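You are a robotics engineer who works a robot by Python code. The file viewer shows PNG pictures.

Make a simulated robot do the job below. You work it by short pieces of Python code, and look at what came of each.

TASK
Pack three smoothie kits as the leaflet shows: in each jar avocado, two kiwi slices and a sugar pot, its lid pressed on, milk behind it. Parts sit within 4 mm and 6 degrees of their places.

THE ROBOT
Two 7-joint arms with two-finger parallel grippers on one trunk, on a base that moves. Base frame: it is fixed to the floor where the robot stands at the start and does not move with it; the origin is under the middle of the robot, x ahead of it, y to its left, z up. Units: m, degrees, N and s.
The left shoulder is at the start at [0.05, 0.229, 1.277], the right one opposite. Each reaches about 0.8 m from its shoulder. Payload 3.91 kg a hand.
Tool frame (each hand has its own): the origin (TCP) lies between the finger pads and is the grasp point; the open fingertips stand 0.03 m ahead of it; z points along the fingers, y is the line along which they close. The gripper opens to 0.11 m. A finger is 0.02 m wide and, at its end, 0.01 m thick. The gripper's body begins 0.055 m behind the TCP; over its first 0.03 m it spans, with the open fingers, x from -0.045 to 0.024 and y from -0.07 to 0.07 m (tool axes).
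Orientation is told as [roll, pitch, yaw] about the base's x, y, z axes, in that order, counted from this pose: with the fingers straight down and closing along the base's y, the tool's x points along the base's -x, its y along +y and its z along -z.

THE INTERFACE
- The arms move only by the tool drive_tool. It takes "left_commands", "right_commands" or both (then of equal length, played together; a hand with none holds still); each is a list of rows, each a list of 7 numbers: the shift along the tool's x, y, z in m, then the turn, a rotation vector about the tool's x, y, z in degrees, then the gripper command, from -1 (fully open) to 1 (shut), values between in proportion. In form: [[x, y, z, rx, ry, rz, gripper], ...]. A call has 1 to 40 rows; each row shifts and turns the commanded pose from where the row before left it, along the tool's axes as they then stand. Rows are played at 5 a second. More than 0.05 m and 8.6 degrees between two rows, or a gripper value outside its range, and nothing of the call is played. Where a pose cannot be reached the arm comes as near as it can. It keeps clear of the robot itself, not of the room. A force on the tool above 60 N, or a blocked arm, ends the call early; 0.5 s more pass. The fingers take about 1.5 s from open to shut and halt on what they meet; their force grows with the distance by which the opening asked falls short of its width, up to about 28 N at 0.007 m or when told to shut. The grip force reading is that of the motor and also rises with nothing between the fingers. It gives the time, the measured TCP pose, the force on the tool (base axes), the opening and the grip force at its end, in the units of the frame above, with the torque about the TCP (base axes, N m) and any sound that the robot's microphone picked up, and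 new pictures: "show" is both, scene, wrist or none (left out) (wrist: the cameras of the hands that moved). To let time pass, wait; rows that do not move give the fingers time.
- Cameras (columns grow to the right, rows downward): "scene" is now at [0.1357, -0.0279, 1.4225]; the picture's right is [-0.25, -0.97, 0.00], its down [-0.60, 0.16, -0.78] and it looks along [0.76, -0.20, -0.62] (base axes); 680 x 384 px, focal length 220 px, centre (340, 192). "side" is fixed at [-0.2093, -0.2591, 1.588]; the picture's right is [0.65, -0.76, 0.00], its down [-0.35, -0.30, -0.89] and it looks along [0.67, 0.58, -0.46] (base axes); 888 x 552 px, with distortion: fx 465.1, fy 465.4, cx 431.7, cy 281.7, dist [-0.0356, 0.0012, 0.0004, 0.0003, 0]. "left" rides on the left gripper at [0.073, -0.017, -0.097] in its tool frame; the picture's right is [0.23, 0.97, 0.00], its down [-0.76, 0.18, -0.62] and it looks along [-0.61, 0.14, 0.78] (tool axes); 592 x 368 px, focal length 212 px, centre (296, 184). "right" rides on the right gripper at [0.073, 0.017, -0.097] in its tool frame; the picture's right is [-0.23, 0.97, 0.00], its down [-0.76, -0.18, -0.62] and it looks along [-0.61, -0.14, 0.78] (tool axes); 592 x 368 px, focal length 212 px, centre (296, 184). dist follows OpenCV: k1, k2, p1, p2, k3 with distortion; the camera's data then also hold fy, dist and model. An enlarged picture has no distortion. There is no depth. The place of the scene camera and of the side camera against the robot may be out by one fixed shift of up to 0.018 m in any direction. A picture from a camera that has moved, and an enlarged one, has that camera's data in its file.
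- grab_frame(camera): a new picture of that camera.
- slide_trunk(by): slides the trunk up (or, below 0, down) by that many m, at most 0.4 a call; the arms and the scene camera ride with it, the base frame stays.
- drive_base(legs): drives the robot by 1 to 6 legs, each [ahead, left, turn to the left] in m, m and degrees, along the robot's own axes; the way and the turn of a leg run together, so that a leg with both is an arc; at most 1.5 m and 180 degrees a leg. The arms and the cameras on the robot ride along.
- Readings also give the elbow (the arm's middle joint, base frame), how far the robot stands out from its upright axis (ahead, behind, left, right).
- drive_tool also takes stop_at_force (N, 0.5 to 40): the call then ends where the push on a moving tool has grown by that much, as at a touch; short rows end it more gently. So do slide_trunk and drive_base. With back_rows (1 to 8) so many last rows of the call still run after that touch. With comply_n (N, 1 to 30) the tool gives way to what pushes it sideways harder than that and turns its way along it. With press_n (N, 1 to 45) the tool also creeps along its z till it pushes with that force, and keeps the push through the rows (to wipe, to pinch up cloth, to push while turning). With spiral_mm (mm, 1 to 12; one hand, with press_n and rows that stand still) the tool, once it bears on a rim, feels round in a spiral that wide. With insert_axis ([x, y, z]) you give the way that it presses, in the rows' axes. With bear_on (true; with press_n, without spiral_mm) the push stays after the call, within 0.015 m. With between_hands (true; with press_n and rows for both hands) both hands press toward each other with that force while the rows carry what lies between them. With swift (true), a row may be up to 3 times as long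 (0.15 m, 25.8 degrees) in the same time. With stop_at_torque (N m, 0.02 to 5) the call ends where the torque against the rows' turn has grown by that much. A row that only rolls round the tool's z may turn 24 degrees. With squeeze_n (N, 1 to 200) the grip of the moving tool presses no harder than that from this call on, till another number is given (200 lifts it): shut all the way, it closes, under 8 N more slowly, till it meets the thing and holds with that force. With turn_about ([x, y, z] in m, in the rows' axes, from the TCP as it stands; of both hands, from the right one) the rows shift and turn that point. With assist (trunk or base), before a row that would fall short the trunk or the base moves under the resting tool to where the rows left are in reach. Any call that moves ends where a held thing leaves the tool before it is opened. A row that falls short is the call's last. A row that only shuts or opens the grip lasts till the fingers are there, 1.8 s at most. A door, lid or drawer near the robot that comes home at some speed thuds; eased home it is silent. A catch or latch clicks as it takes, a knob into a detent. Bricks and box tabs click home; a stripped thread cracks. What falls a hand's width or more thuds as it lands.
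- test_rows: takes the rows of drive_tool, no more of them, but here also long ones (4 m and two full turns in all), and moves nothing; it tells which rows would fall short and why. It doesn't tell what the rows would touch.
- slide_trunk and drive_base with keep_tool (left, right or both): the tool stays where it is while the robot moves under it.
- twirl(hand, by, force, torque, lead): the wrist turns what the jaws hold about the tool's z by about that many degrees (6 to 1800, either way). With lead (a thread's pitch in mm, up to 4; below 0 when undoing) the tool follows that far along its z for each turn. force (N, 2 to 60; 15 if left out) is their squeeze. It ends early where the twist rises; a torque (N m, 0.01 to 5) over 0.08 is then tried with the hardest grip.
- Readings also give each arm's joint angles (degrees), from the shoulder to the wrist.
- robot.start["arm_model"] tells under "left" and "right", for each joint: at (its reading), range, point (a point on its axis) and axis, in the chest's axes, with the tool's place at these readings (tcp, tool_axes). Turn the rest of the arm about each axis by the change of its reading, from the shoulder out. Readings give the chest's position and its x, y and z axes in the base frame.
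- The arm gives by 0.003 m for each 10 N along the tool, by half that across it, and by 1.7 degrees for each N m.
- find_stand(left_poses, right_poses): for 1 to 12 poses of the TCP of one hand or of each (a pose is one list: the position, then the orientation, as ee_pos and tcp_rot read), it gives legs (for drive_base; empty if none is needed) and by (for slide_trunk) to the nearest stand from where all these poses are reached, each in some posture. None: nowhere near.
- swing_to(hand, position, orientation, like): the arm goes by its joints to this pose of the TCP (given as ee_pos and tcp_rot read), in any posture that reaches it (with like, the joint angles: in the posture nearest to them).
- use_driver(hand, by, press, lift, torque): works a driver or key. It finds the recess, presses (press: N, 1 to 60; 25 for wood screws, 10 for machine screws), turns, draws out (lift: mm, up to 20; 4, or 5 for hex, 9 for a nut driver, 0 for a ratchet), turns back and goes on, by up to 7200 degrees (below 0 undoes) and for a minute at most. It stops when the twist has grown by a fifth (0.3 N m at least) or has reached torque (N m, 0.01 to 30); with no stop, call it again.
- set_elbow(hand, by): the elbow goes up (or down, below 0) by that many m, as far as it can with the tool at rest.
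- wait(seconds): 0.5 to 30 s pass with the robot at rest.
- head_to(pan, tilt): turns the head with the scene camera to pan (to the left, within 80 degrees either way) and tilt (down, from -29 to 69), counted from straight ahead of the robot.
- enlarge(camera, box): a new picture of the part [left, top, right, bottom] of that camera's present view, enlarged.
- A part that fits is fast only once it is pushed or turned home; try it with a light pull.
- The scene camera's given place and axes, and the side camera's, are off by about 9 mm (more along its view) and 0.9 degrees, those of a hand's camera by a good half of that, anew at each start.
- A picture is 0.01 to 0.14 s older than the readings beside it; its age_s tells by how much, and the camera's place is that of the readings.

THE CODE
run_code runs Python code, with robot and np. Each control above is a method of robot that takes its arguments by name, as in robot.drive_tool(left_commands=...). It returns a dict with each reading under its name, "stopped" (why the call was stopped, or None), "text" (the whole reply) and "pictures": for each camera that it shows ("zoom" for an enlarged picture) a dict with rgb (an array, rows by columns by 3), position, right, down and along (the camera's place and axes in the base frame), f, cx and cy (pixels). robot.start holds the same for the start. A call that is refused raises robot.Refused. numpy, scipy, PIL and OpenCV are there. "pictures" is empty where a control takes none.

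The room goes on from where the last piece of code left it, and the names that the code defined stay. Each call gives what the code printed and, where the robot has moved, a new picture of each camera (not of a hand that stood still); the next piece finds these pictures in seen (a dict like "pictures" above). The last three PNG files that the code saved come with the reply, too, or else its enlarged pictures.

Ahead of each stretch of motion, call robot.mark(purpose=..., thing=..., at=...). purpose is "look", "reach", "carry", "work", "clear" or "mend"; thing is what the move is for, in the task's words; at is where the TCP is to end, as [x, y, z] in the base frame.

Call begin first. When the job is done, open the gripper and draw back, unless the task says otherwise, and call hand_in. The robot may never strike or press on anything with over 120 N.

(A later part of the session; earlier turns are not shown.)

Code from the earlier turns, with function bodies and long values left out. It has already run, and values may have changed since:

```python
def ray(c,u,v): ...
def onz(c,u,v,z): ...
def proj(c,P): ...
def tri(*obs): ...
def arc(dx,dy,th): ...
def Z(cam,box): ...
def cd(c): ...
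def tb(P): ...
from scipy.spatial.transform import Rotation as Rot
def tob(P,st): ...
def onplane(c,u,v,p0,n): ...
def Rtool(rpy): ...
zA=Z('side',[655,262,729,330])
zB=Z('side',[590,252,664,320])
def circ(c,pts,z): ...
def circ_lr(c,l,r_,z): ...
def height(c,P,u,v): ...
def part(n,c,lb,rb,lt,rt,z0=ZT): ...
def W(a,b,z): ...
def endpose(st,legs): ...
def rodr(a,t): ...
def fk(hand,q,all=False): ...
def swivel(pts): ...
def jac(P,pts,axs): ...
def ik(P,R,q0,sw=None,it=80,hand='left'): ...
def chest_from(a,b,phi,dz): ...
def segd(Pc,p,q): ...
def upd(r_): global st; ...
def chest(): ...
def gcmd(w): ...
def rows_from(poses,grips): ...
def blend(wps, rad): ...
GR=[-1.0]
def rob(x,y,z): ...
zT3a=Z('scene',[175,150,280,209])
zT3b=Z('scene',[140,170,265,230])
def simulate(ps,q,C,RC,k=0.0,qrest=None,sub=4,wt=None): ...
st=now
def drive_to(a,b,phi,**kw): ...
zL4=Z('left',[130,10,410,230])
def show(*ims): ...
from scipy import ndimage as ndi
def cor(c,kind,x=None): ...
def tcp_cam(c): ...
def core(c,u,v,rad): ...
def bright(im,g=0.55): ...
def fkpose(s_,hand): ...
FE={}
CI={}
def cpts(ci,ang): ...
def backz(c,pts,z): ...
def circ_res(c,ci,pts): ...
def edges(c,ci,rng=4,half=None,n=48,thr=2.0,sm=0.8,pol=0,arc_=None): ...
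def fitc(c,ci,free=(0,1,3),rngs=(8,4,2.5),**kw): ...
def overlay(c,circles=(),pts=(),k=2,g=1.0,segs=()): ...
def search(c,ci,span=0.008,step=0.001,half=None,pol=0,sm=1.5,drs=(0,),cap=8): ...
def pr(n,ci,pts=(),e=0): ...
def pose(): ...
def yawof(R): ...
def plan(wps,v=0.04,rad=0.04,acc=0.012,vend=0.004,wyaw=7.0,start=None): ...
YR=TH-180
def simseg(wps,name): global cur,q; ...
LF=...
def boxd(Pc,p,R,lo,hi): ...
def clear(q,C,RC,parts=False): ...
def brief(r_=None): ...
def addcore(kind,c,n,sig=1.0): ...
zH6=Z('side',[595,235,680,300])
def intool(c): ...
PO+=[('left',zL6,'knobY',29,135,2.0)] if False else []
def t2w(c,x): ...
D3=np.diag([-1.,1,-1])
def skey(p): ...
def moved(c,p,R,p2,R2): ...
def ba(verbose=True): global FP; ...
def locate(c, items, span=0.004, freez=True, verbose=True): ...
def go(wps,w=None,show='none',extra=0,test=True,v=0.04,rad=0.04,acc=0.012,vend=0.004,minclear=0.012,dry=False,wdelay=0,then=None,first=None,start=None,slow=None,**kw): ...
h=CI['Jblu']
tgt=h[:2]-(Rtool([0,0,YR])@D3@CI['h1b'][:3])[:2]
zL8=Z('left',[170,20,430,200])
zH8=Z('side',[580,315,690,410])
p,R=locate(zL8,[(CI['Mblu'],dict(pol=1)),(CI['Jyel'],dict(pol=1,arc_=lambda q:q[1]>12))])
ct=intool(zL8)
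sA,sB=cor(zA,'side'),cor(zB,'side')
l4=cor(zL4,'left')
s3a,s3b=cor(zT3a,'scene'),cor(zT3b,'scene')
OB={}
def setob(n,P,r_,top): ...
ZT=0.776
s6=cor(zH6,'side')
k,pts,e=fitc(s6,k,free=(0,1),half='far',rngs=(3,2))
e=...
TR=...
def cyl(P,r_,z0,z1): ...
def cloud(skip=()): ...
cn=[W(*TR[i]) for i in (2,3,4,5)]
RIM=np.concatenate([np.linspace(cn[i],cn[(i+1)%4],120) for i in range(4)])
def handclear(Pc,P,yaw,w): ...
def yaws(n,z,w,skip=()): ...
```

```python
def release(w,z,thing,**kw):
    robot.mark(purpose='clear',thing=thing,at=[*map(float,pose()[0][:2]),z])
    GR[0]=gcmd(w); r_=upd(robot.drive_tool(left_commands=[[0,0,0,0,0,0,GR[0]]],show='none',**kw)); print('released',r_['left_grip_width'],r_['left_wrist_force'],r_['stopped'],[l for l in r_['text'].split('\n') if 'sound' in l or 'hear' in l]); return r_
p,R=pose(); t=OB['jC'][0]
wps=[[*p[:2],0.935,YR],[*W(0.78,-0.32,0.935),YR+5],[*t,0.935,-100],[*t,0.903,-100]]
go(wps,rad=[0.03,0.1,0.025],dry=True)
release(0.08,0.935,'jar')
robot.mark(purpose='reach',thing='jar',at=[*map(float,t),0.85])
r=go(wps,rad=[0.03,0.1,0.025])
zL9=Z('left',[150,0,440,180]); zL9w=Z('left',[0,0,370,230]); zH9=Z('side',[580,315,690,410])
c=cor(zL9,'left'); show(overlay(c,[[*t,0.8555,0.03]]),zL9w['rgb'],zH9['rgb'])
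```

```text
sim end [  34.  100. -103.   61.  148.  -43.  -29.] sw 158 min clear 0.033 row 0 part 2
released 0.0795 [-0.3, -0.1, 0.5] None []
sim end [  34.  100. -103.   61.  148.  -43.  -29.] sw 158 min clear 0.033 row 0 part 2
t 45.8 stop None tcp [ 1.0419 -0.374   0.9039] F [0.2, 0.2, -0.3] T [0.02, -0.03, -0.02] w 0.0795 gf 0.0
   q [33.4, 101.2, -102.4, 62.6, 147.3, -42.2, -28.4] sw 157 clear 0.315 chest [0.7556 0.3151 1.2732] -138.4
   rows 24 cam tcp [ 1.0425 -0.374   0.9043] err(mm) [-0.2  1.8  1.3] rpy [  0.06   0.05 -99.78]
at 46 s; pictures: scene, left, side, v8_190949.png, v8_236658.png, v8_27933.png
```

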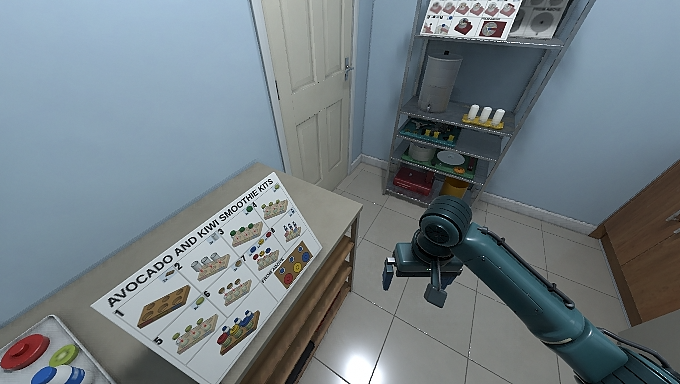

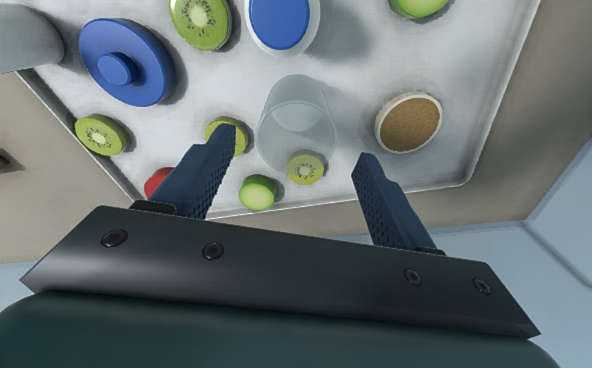

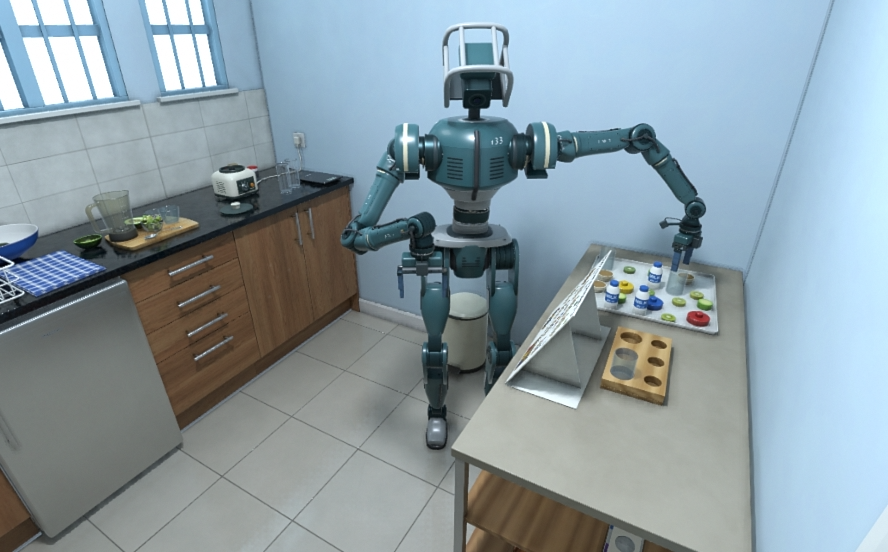

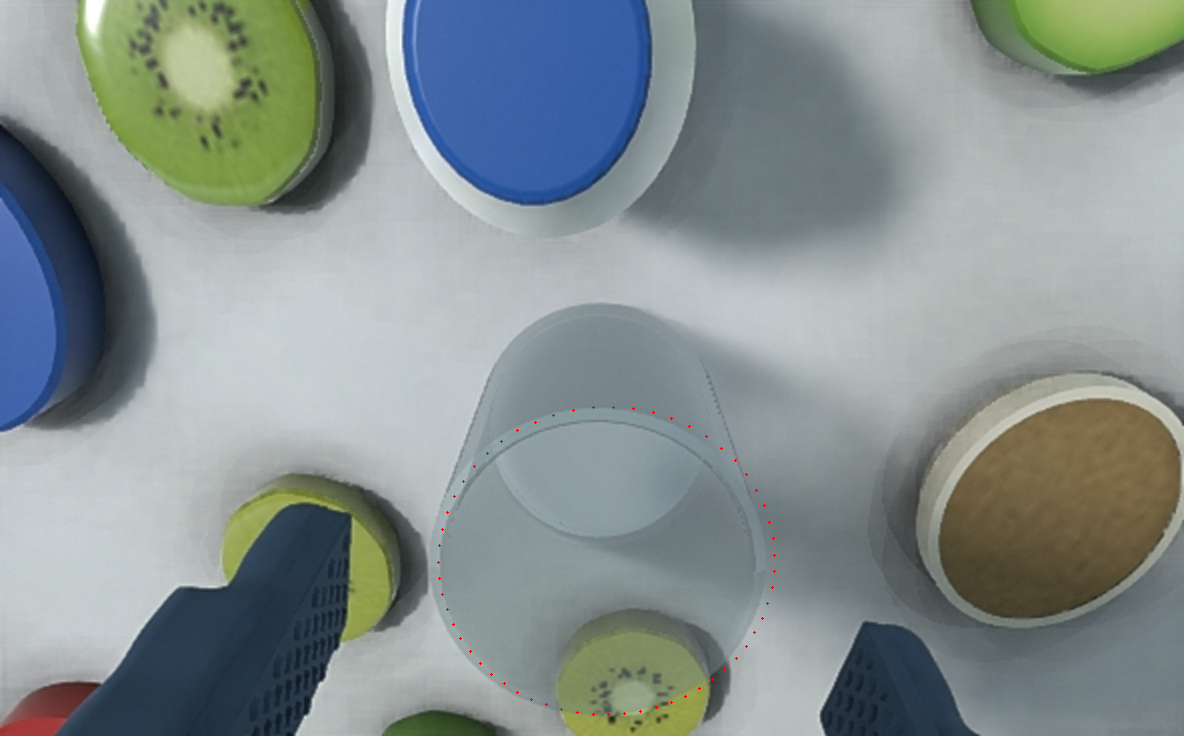

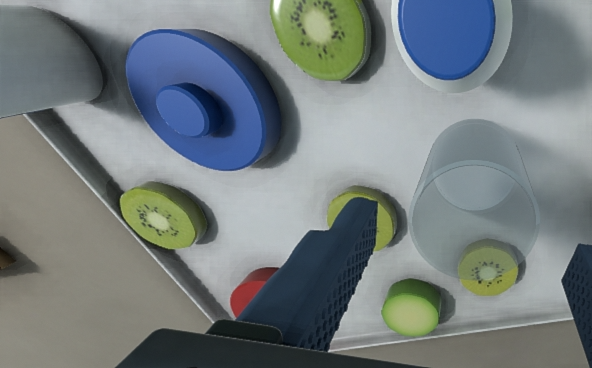

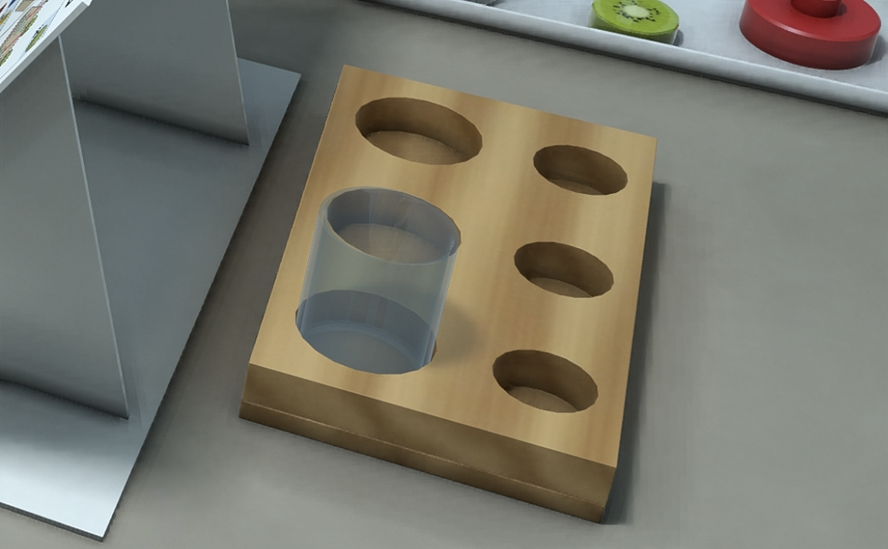

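```python
c=cor(zH9,'side'); h=CI['Jblu']
k,pts,e=fitc(c,[h[0],h[1],0.861,0.030],free=(2,),half='far',rngs=(3,2),pol=1); pr('rim',k,pts,e)
c8=cor(zH8,'side'); k8,pts8,e=fitc(c8,[h[0],h[1],0.861,0.030],free=(2,),half='far',rngs=(3,2),pol=1); pr('rim before release',k8,pts8,e)
zq=Z('side',[605,340,650,385]); cq=cor(zq,'side')
c=cor(zL9,'left'); k2=search(c,[*t,0.8555,0.03],0.004,0.0005,pol=1,sm=1.0); k2,pts2,e=fitc(c,k2,free=(0,1,2),rngs=(2.5,2),thr=0.8,pol=1); pr('jC',k2,pts2,e)
kb,ptb,e=fitc(c,[k2[0],k2[1],0.776,0.03],free=(0,1),half='near',pol=1,thr=0.8,rngs=(3,2),arc_=lambda q:q[1]<190); pr('jC foot',kb,ptb,e)
show(overlay(c,[k2,kb],[pts2,ptb]),overlay(cq,[k,[h[0],h[1],0.780,0.030]],k=1,g=0.7),bright(zq['rgb'],0.7))
```

```text
rim [ 0.4349 -0.2931  0.8626] r 0.0300 17 0.67
rim before release [ 0.4349 -0.2931  0.8625] r 0.0300 14 0.77
jC [ 1.0417 -0.3781  0.8531] r 0.0300 27 0.6
jC foot [ 1.0432 -0.3776  0.776 ] r 0.0300 3 0.31
at 46 s; pictures: v8_438987.png, v8_970161.png, v8_796689.png
```

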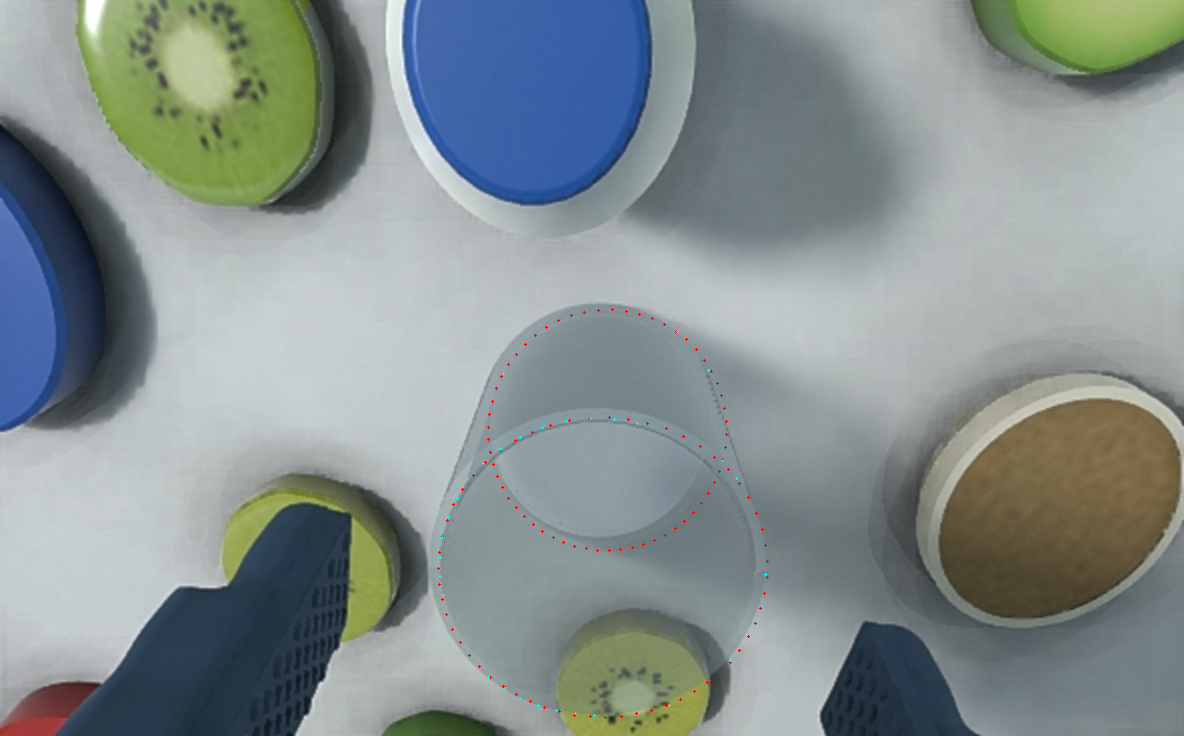

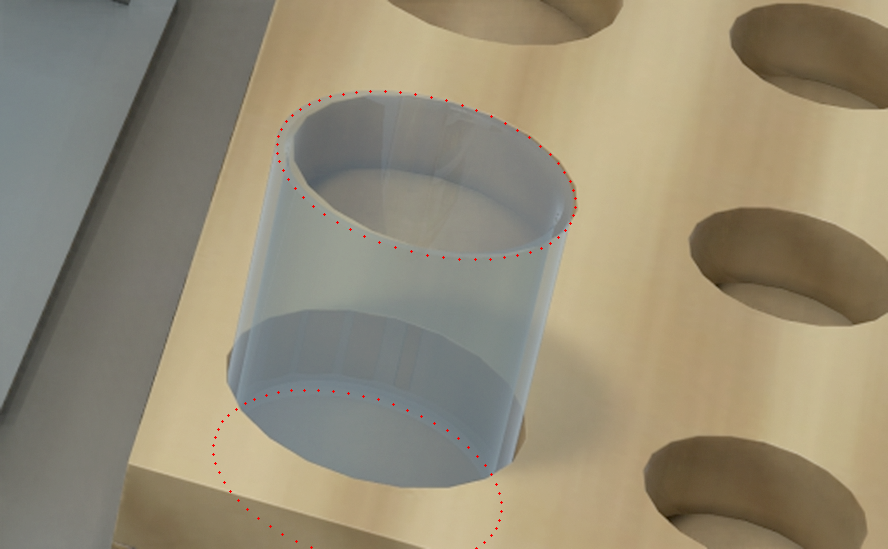

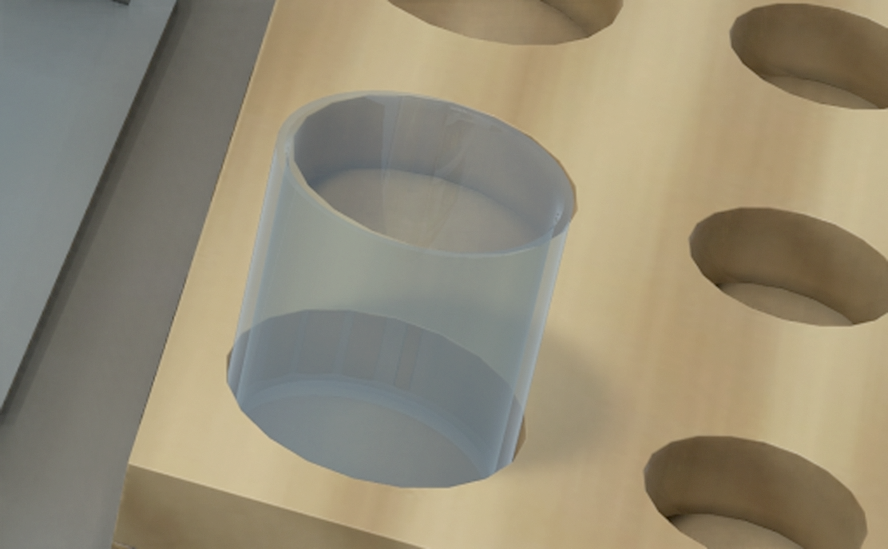

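```python
def ringscore(c,k,rs,im,half=None):
    ang=np.linspace(0,2*np.pi,72,endpoint=False); sc=0
    for r_,z,hf in rs:
        kk=np.array([k[0],k[1],k[2]+z,r_]); an=ang
        toc=np.arctan2(c['position'][1]-k[1],c['position'][0]-k[0])
        if hf=='near': an=ang[np.cos(ang-toc)>0.3]
        if hf=='far': an=ang[np.cos(ang-toc)<-0.1]
        a=proj(c,cpts(kk,an)); t_=proj(c,cpts(kk,an+0.01))-a; t_/=np.linalg.norm(t_,axis=1)[:,None]; nr=np.stack([t_[:,1],-t_[:,0]],1)
        def smp(q): return np.stack([ndi.map_coordinates(im[...,j],[q[:,1]-.5,q[:,0]-.5],order=1,mode='nearest') for j in range(3)],1)
        g=np.linalg.norm(smp(a+nr)-smp(a-nr),axis=1)/2; sc+=np.sqrt(np.clip(g,0,10)).sum()
    return sc
from scipy.optimize import minimize
def fitrings(c,k0,rs,span=0.004,freez=True,step=0.0007):
    im=ndi.gaussian_filter(c['rgb'].astype(float),(0.9,0.9,0)); k0=np.array(k0[:3],float); G=np.arange(-span,span+1e-9,step)
    cand=sorted([(-ringscore(c,k0+[dx,dy,0],rs,im),dx,dy) for dx in G for dy in G])[:4]; best=None
    for _,dx,dy in cand:
        n=3 if freez else 2; x0=np.array([dx,dy,0])[:n]*1000
        s=minimize(lambda x:-ringscore(c,k0+np.r_[x,0][:3]/1000,rs,im),x0,method='Nelder-Mead',options=dict(initial_simplex=np.vstack([x0,x0+0.4*np.eye(n)]),xatol=0.02,fatol=0.01))
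        if best is None or s.fun<best.fun: best=s
    return k0+np.r_[best.x,0][:3]/1000
JR=[(0.030,0,None),(0.0282,0,None)]
c=cor(zL9,'left'); k=fitrings(c,[*t,0.8555],JR+[(0.030,-0.0795,'near')]); print(tb(k))
im=overlay(c,[[*k,0.030],[*k,0.0282],[k[0],k[1],k[2]-0.0795,0.03]])
assert np.linalg.norm(k[:2]-t)<0.004
for n in ('k2','k3','k5'): addcore('left',zL9w,n,1.0)
PO+=[('left',zL9w,'knobB',183,111,1.5)]
r=go([[*k[:2],k[2]-0.005,-100]],extra=1,then=0.0,squeeze_n=15)
assert 0.056<st['left_grip_width']<0.061
del OB['jC']
h=CI['Jyel']; p,R=pose()
robot.mark(purpose='carry',thing='jar',at=[float(h[0]),float(h[1]),0.855])
r=go([[*p[:2],0.968,-100],[*W(0.78,-0.325,0.968),YR+5],[*h[:2],0.955,YR],[*h[:2],0.888,YR]],rad=[0.04,0.1,0.04])
zL10=Z('left',[170,20,430,200]); zH10=Z('side',[580,300,690,395])
show(im,zL10['rgb'],zH10['rgb'])
```

```text
[ 1.041  -0.3756  0.8555]
k2 left core off -6.7 -2.7
k3 left core off -1.6 1.1
k5 left core off -2.5 -0.1
sim end [  33.   91. -110.   53.  160.  -40.  -36.] sw 166 min clear 0.289 row 5 part 0
t 48.4 stop None tcp [ 1.0413 -0.3756  0.8503] F [-0.4, -0.2, -0.4] T [0.02, -0.03, -0.02] w 0.0597 gf 12.6
   q [32.7, 91.4, -109.9, 53.5, 159.7, -39.5, -36.0] sw 166 clear 0.290 chest [0.7556 0.3151 1.2732] -138.4
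   rows 7 cam tcp [ 1.041  -0.3758  0.85  ] err(mm) [ 0.  -0.2 -0.5] rpy [  -0.01    0.03 -100.1 ]
sim end [ 45.  50. -52.  69.  64. -81. -18.] sw 73 min clear 0.041 row 19 part 5
t 53.3 stop None tcp [ 0.5263 -0.2909  0.8875] F [0.3, 0.4, -0.6] T [0.02, 0.02, 0.01] w 0.0597 gf 13.1
   q [45.0, 49.5, -52.5, 69.2, 64.4, -81.0, -17.9] sw 74 clear 0.046 chest [0.7564 0.3132 1.276 ] -138.4
   rows 23 cam tcp [ 0.5284 -0.2908  0.8868] err(mm) [ 1.5 -0.2 -1.2] rpy [  -0.32    0.17 -168.73]
at 53 s; pictures: scene, left, side, v10_28464.png, v10_952308.png, v10_611978.png
```

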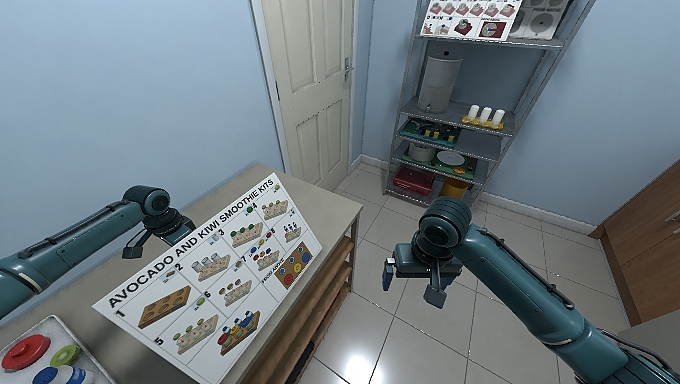

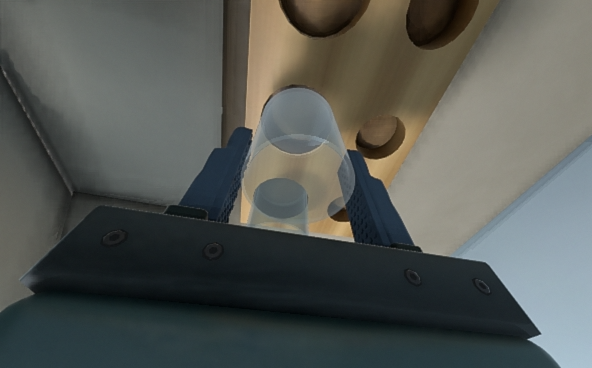

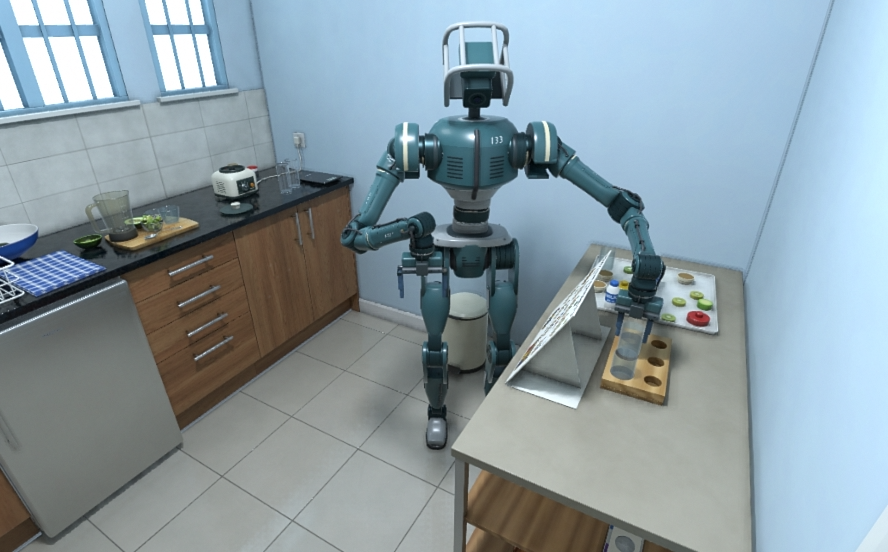

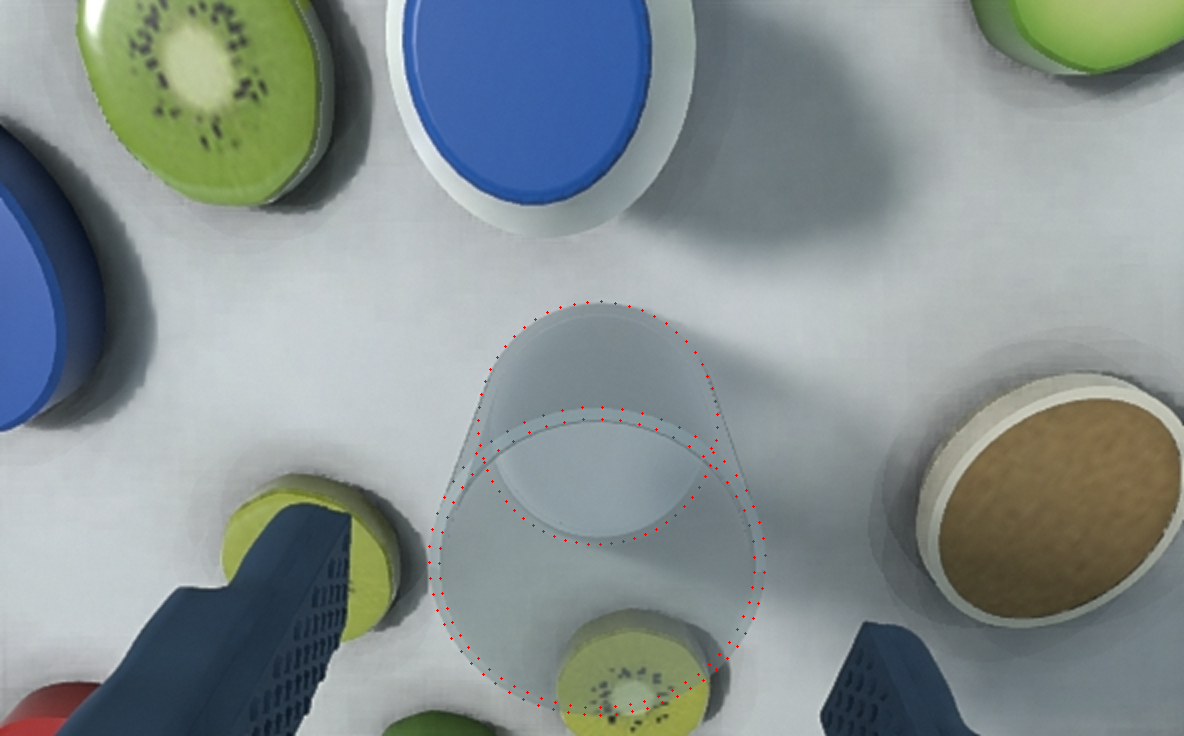

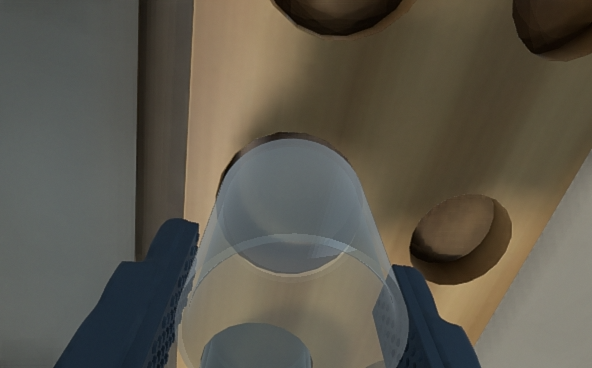

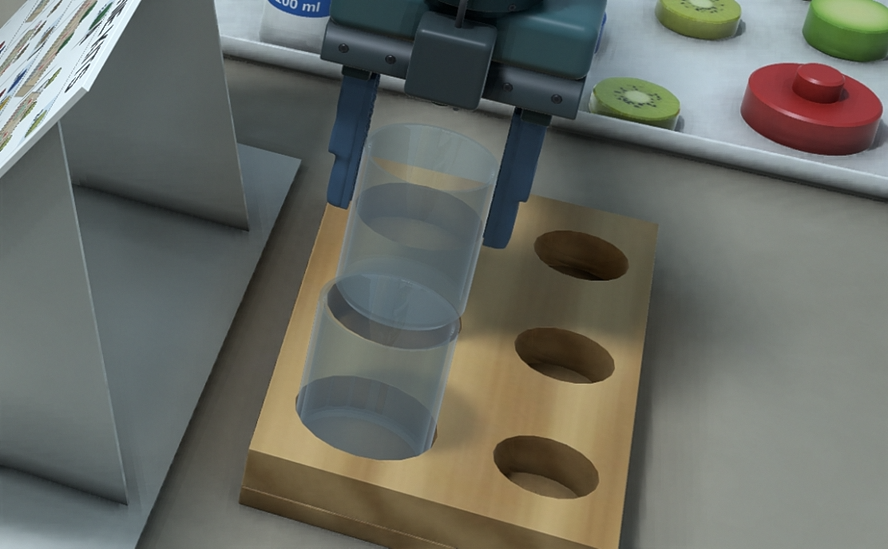

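```python
def jar_in_hand(c):
    ct=intool(c); k=fitrings(ct,[0,0,0.0055],JR,span=0.002,step=0.0005)
    cb,ptb,e=fitc(ct,[k[0],k[1],k[2]-0.0795,0.030],free=(0,1),rngs=(3,2),thr=0.8,half='near',arc_=lambda p:p[1]<185)
    print('rim in hand',(k*1000).round(1),'bottom',(cb[:3]*1000).round(1),len(ptb),round(e,2)); return k,cb[:3]
kt,kb=jar_in_hand(zL10)
p,R=locate(zL10,[(CI['Myel'],dict(pol=1)),(CI['Jred'],dict(pol=1)),(CI['Mred'],dict(pol=1))])
c=moved(cor(zL10,'left'),*tcp_cam(zL10),p,R)
show(overlay(c,[CI[n] for n in ('Myel','Jred','Mred','Jyel','Jblu')]+[[*(p+R@D3@kb),0.03]]),overlay(cor(zH10,'side'),[[*(p+R@D3@kb),0.03],[*(p+R@D3@kt),0.03],CI['Jyel']],k=1))
print('bottom - hole',(tb(p+R@D3@kb)-tb(CI['Jyel'][:3]))*1000)
```

```text
rim in hand [ 0.7 -0.3  5.2] bottom [  0.8  -0.  -74.3] 17 0.11
   seen [-0.3  0.9  0. ] 44 0.2
   seen [0.8 3.4 0. ] 10 0.61
   seen [-0.2  1.2  0. ] 11 0.3
   tcp [ 0.5284 -0.292   0.8864] shift [ 0.  -1.2 -0.4]
bottom - hole [ 0.9 -0.9 10. ]
at 53 s; pictures: v10_101269.png, v10_268856.png
```

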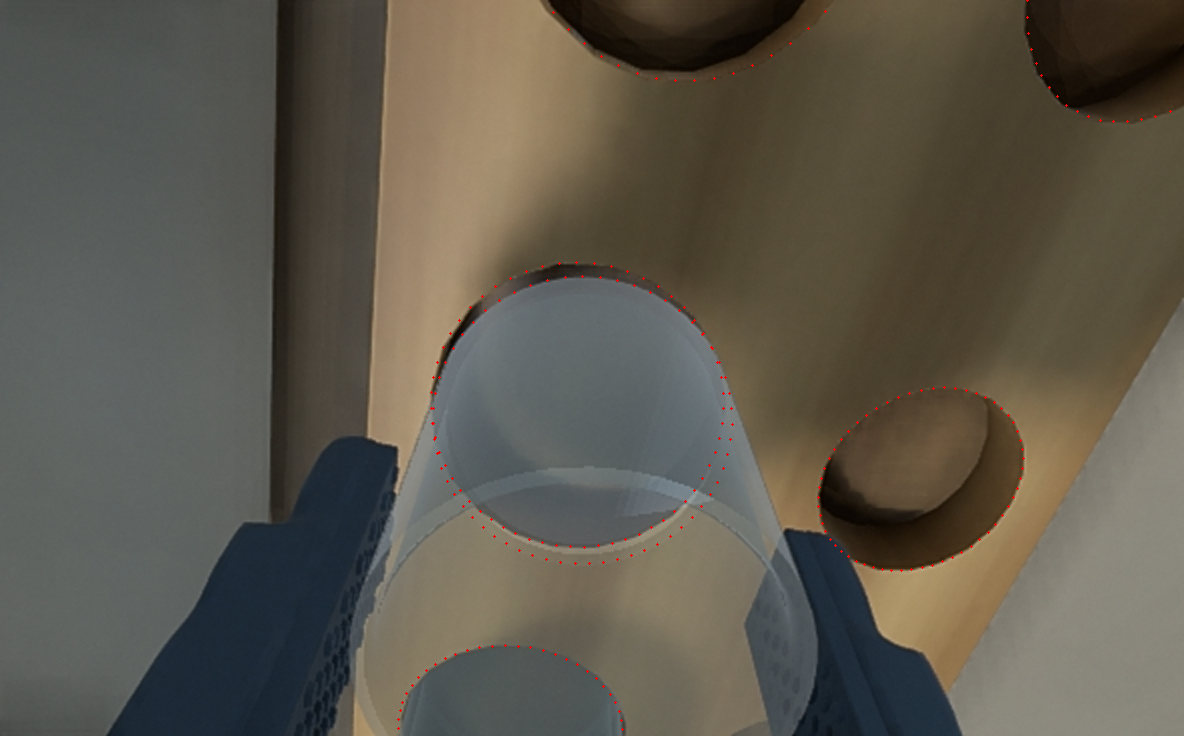

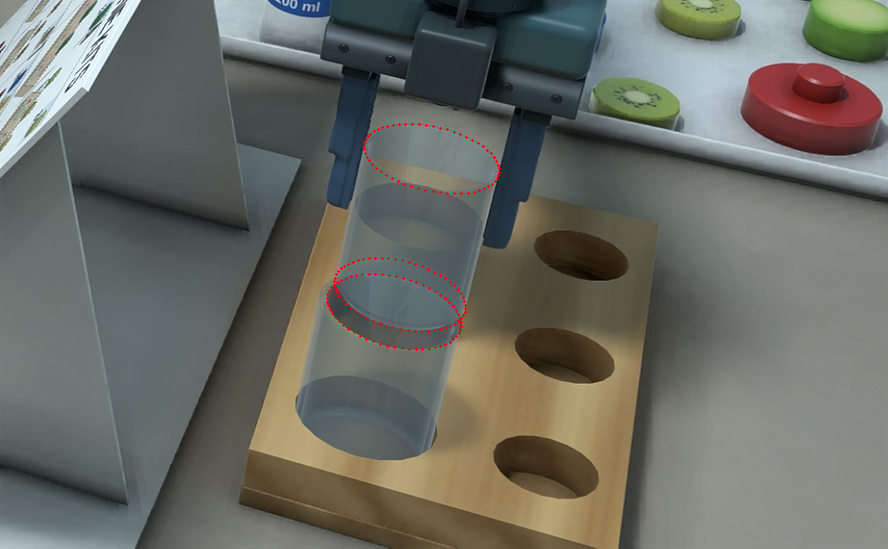

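```python
h=CI['Jyel']; tgt=h[:2]-(Rtool([0,0,YR])@D3@kb)[:2]
r=go([[*tgt,0.882,YR]],start=(p,R),v=0.005,acc=0.005,vend=0.005,slow=(0.852,0.003),stop_at_force=4)
zL11=Z('left',[170,20,430,200]); zH11=Z('side',[580,300,690,395])
kt,_=jar_in_hand(zL11); p,R=locate(zL11,[(CI['Myel'],dict(pol=1)),(CI['Mred'],dict(pol=1))]); print('rim world',tb(p+R@D3@kt))
t=OB['jA'][0]
for y in (-100,-120):
  for via in ([(0.78,-0.32)],[(0.78,-0.31),(0.95,-0.17)],[(0.80,-0.36),(1.05,-0.33)]):
    wps=[[*p[:2],0.935,YR]]+[[*W(*v_,0.935),YR+5+30*i] for i,v_ in enumerate(via)]+[[*t,0.935,y],[*t,0.903,y],[*t,0.85,y]]
    try: print(y,via); go(wps,rad=[0.03]+[0.1]*len(via)+[0.025,0.01],dry=True)
    except RuntimeError as e: print(e)
show(zH11['rgb'])
```

```text
sim end [ 43.  47. -53.  64.  63. -77. -20.] sw 74 min clear 0.025 row 11 part 2
t 56.4 stop stopped in row 12 (left hand): the force on the tool changed by as much as was asked; the commanded pose now lies on the row's line, as far along as the tool got tcp [ 0.5255 -0.2893  0.8568] F [0.5, -0.1, -0.1] T [0.03, 0.01, 0.0] w 0.0597 gf 13.2
   q [43.4, 47.0, -53.1, 65.2, 62.8, -77.3, -19.0] sw 74 clear 0.027 chest [0.7565 0.3133 1.276 ] -138.4
   >> stopped in row 12 (left hand): the force on the tool changed by as much as was asked; the commanded pose now lies on the row's line, as far along as the tool got
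   rows 12 cam tcp [ 0.5263 -0.2894  0.8564] err(mm) [-1.4  1.2  4.4] rpy [   0.08   -0.13 -168.76]
rim in hand [ 0.8 -0.2  5.1] bottom [  1.6   0.5 -74.4] 3 0.44
   seen [-0.9  1.6  0. ] 39 0.31
   seen [-1.1  1.9  0. ] 7 0.23
   tcp [ 0.5276 -0.2904  0.8572] shift [ 1.3 -1.   0.8]
rim world [ 0.5268 -0.2902  0.8623]
-100 [(0.78, -0.32)]
sim end [  65.  126. -147.   98.  127.  -11.  -31.] sw 165 min clear 0.034 row 0 part 2
-100 [(0.78, -0.31), (0.95, -0.17)]
sim end [  68.  128. -147.   98.  119.  -13.  -24.] sw 163 min clear 0.034 row 0 part 2
-100 [(0.8, -0.36), (1.05, -0.33)]
sim end [  61.  122. -147.   98.  159.   -8.  -58.] sw 171 min clear 0.033 row 0 part 2
-120 [(0.78, -0.32)]
sim end [  66.  127. -147.   98.  124.  -12.  -48.] sw 164 min clear 0.034 row 0 part 2
-120 [(0.78, -0.31), (0.95, -0.17)]
sim end [  69.  130. -147.   97.  114.  -15.  -41.] sw 161 min clear 0.034 row 0 part 2
-120 [(0.8, -0.36), (1.05, -0.33)]
sim end [  62.  123. -147.   98.  151.   -8.  -71.] sw 170 min clear 0.033 row 0 part 2
at 56 s; pictures: scene, left, side, v11_724792.png
```

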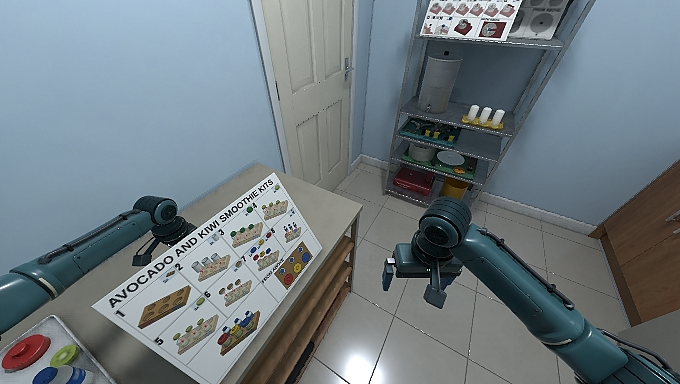

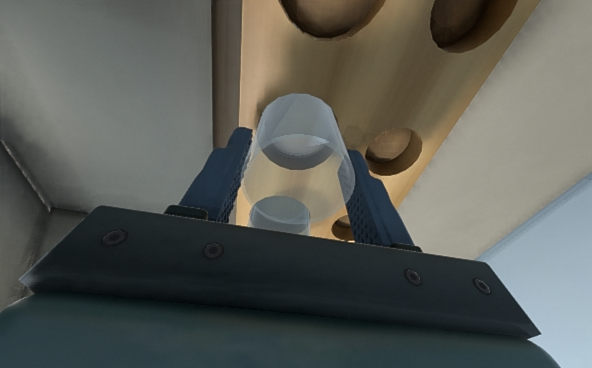

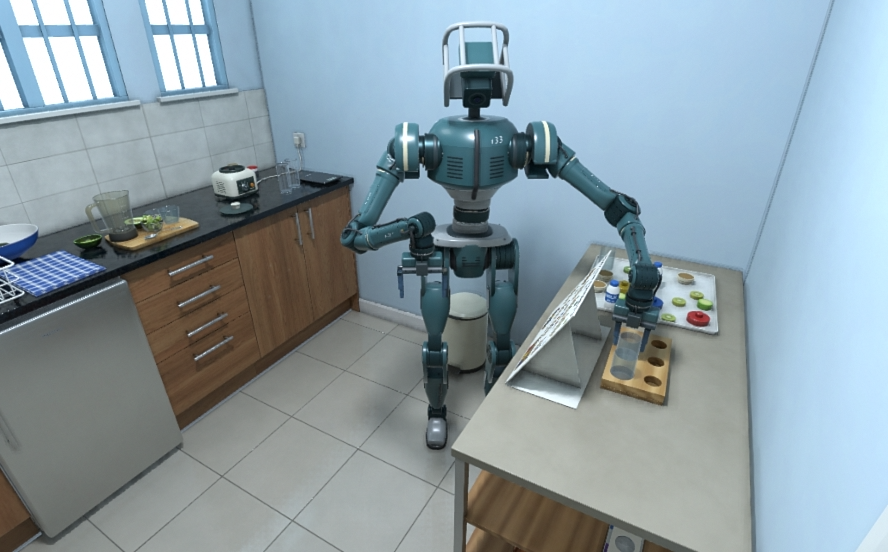

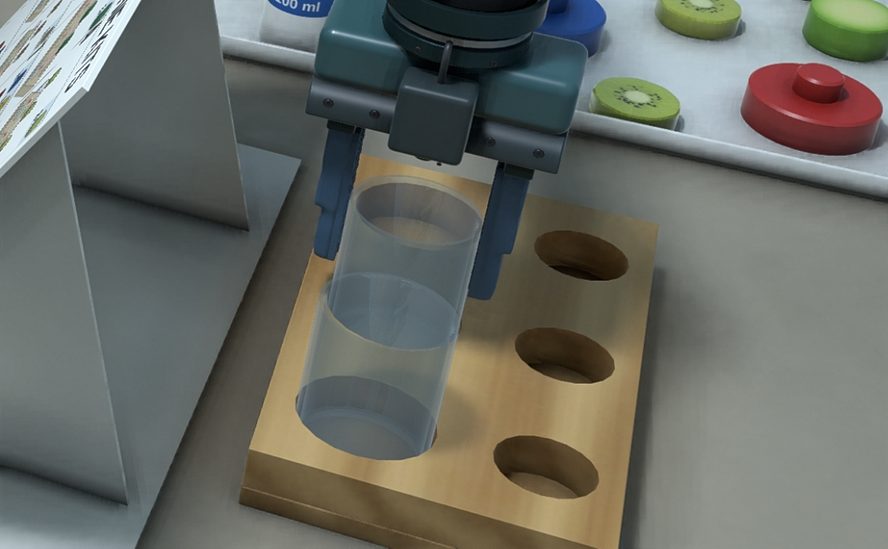

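```python
p,R=pose(); t=OB['jA'][0]; y=-105
wps=[[*p[:2],0.935,YR],[*W(0.78,-0.31,0.935),YR+5],[*W(0.95,-0.19,0.935),YR+35],[*t,0.935,y],[*t,0.903,y]]
release(0.08,0.935,'jar')
robot.mark(purpose='reach',thing='jar',at=[*map(float,t),0.85])
r=go(wps,rad=[0.03,0.1,0.1,0.025])
zL12=Z('left',[150,0,440,180]); zL12w=Z('left',[0,0,370,230]); zH12=Z('side',[585,310,675,400])
c=cor(zL12,'left'); k=fitrings(c,[*t,0.8555],JR+[(0.030,-0.0795,'near')]); print(tb(k))
show(overlay(c,[[*k,0.030],[*k,0.0282],[k[0],k[1],k[2]-0.0795,0.03]]),zL12w['rgb'],zH12['rgb'])
```

```text
released 0.0797 [-0.1, 0.3, 0.8] None []
sim end [  57.  134. -139.  104.  122.  -17.  -33.] sw 164 min clear 0.033 row 0 part 2
t 62.0 stop None tcp [ 1.1276 -0.1138  0.9032] F [-0.4, -0.9, 0.8] T [-0.01, -0.01, 0.01] w 0.0797 gf 0.0
   q [57.3, 135.3, -139.0, 104.4, 119.6, -17.6, -31.1] sw 163 clear 0.337 chest [0.7559 0.3147 1.2759] -138.4
   rows 23 cam tcp [ 1.1293 -0.1132  0.9032] err(mm) [1.2 0.4 0.2] rpy [   0.11   -0.15 -105.07]
[ 1.1299 -0.114   0.8549]
at 62 s; pictures: scene, left, side, v13_993781.png, v13_317190.png, v13_775698.png
```

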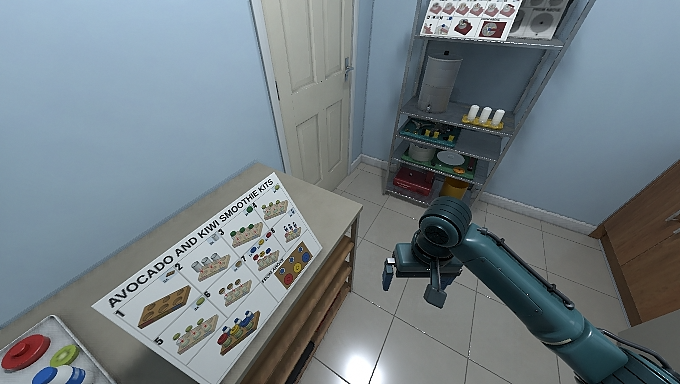

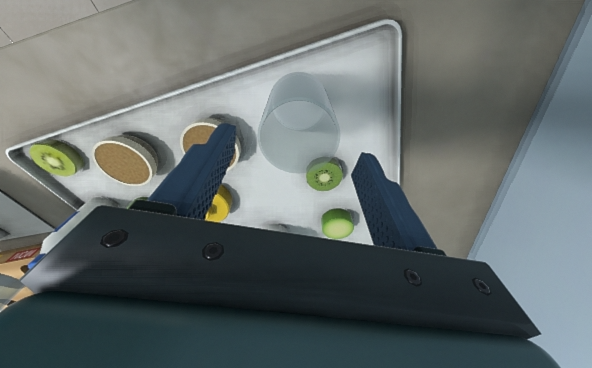

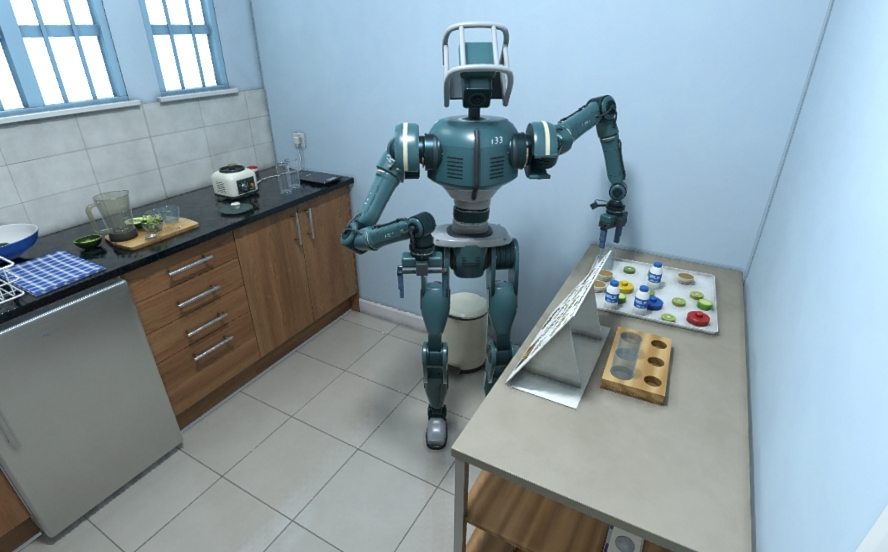

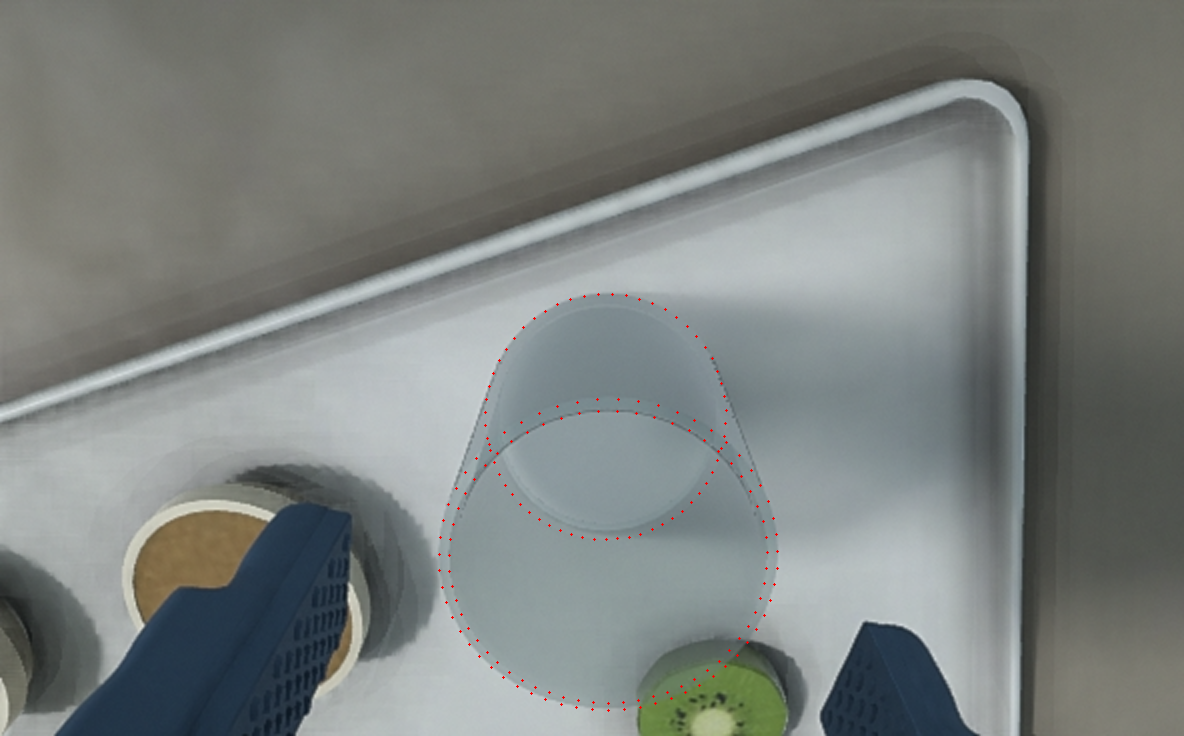

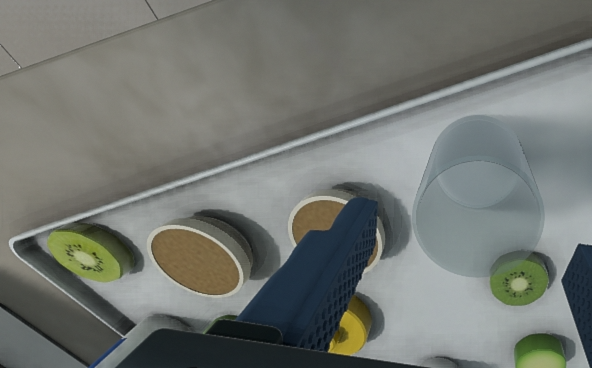

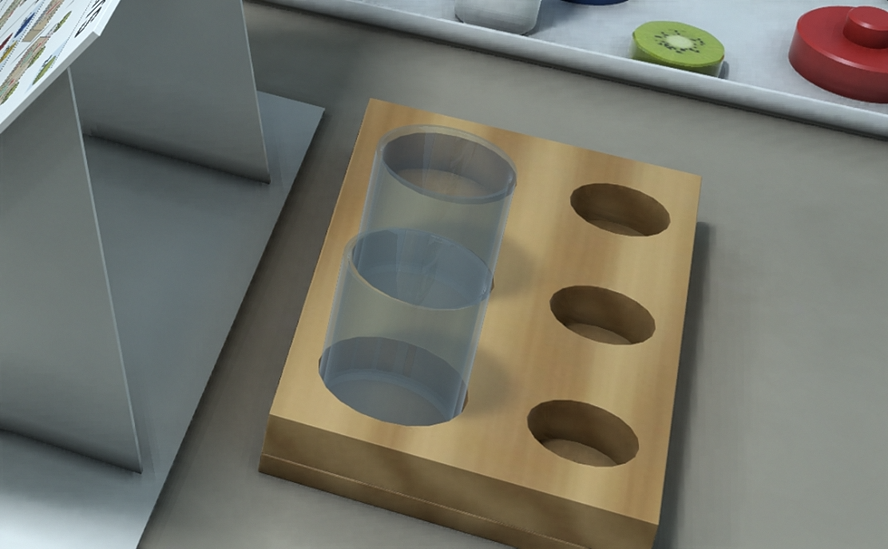

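```python
zlab=Z('left',[0,215,100,305])
for n in ('k6','k1'): addcore('left',zL12w,n,1.0)
r=go([[*k[:2],k[2]-0.005,y]],extra=1,then=0.0,squeeze_n=15)
assert 0.056<st['left_grip_width']<0.061
del OB['jA']
h=CI['Jred']; p,R=pose()
robot.mark(purpose='carry',thing='jar',at=[float(h[0]),float(h[1]),0.857])
r=go([[*p[:2],0.968,y],[*W(0.95,-0.20,0.968),YR+35],[*W(0.79,-0.305,0.968),YR+5],[*h[:2],0.96,YR],[*h[:2],0.888,YR]],rad=[0.04,0.1,0.08,0.04])
zL13=Z('left',[170,20,430,200]); zH13=Z('side',[580,285,690,380])
kt,kb=jar_in_hand(zL13)
p,R=locate(zL13,[(CI['Mred'],dict(pol=1))])
c=moved(cor(zL13,'left'),*tcp_cam(zL13),p,R)
show(bright(zlab['rgb'],0.7),overlay(c,[CI[n] for n in ('Myel','Jred','Mred','Jyel')]+[[*(p+R@D3@kb),0.03]]),overlay(cor(zH13,'side'),[[*(p+R@D3@kb),0.03],[*(p+R@D3@kt),0.03]],k=1))
print('bottom - hole',(tb(p+R@D3@kb)-tb(h[:3]))*1000)
```

```text
k6 left core off -1.1 -1.2
k1 left core off 1.3 0.0
sim end [  69.  129. -147.   97.  117.  -15.  -29.] sw 161 min clear 0.337 row 0 part 0
t 64.6 stop None tcp [ 1.129  -0.1123  0.8508] F [0.0, 0.6, 0.3] T [-0.05, 0.0, 0.01] w 0.0596 gf 13.2
   q [74.9, 136.8, -146.8, 97.6, 100.1, -22.5, -18.6] sw 153 clear 0.337 chest [0.756  0.3147 1.2762] -138.4
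   rows 7 cam tcp [ 1.1278 -0.1138  0.8496] err(mm) [-2.1  0.2 -0.3] rpy [   0.13   -0.22 -104.99]
sim end [ 51.  69. -75.  85.  78. -67. -14.] sw 98 min clear 0.034 row 21 part 7
t 69.3 stop None tcp [ 0.6194 -0.289   0.888 ] F [-0.6, 0.8, -1.3] T [-0.05, 0.02, 0.03] w 0.0596 gf 14.0
   q [27.7, 63.8, -42.0, 85.1, 67.8, -77.2, -16.8] sw 82 clear 0.035 chest [0.7553 0.3144 1.276 ] -138.4
   rows 22 cam tcp [ 0.6196 -0.2898  0.8875] err(mm) [ 0.8 -1.8 -0.5] rpy [  -0.32   -0.17 -168.26]
rim in hand [ 0.6 -0.1  4.5] bottom [  0.4  -0.1 -75. ] 17 0.12
   seen [-0.7  0.   0. ] 45 0.18
   tcp [ 0.6203 -0.2898  0.8875] shift [0.7 0.  0. ]
bottom - hole [ 0.9 -1.3 10.4]
at 69 s; pictures: scene, left, side, v15_855142.png, v15_301252.png, v15_105469.png
```

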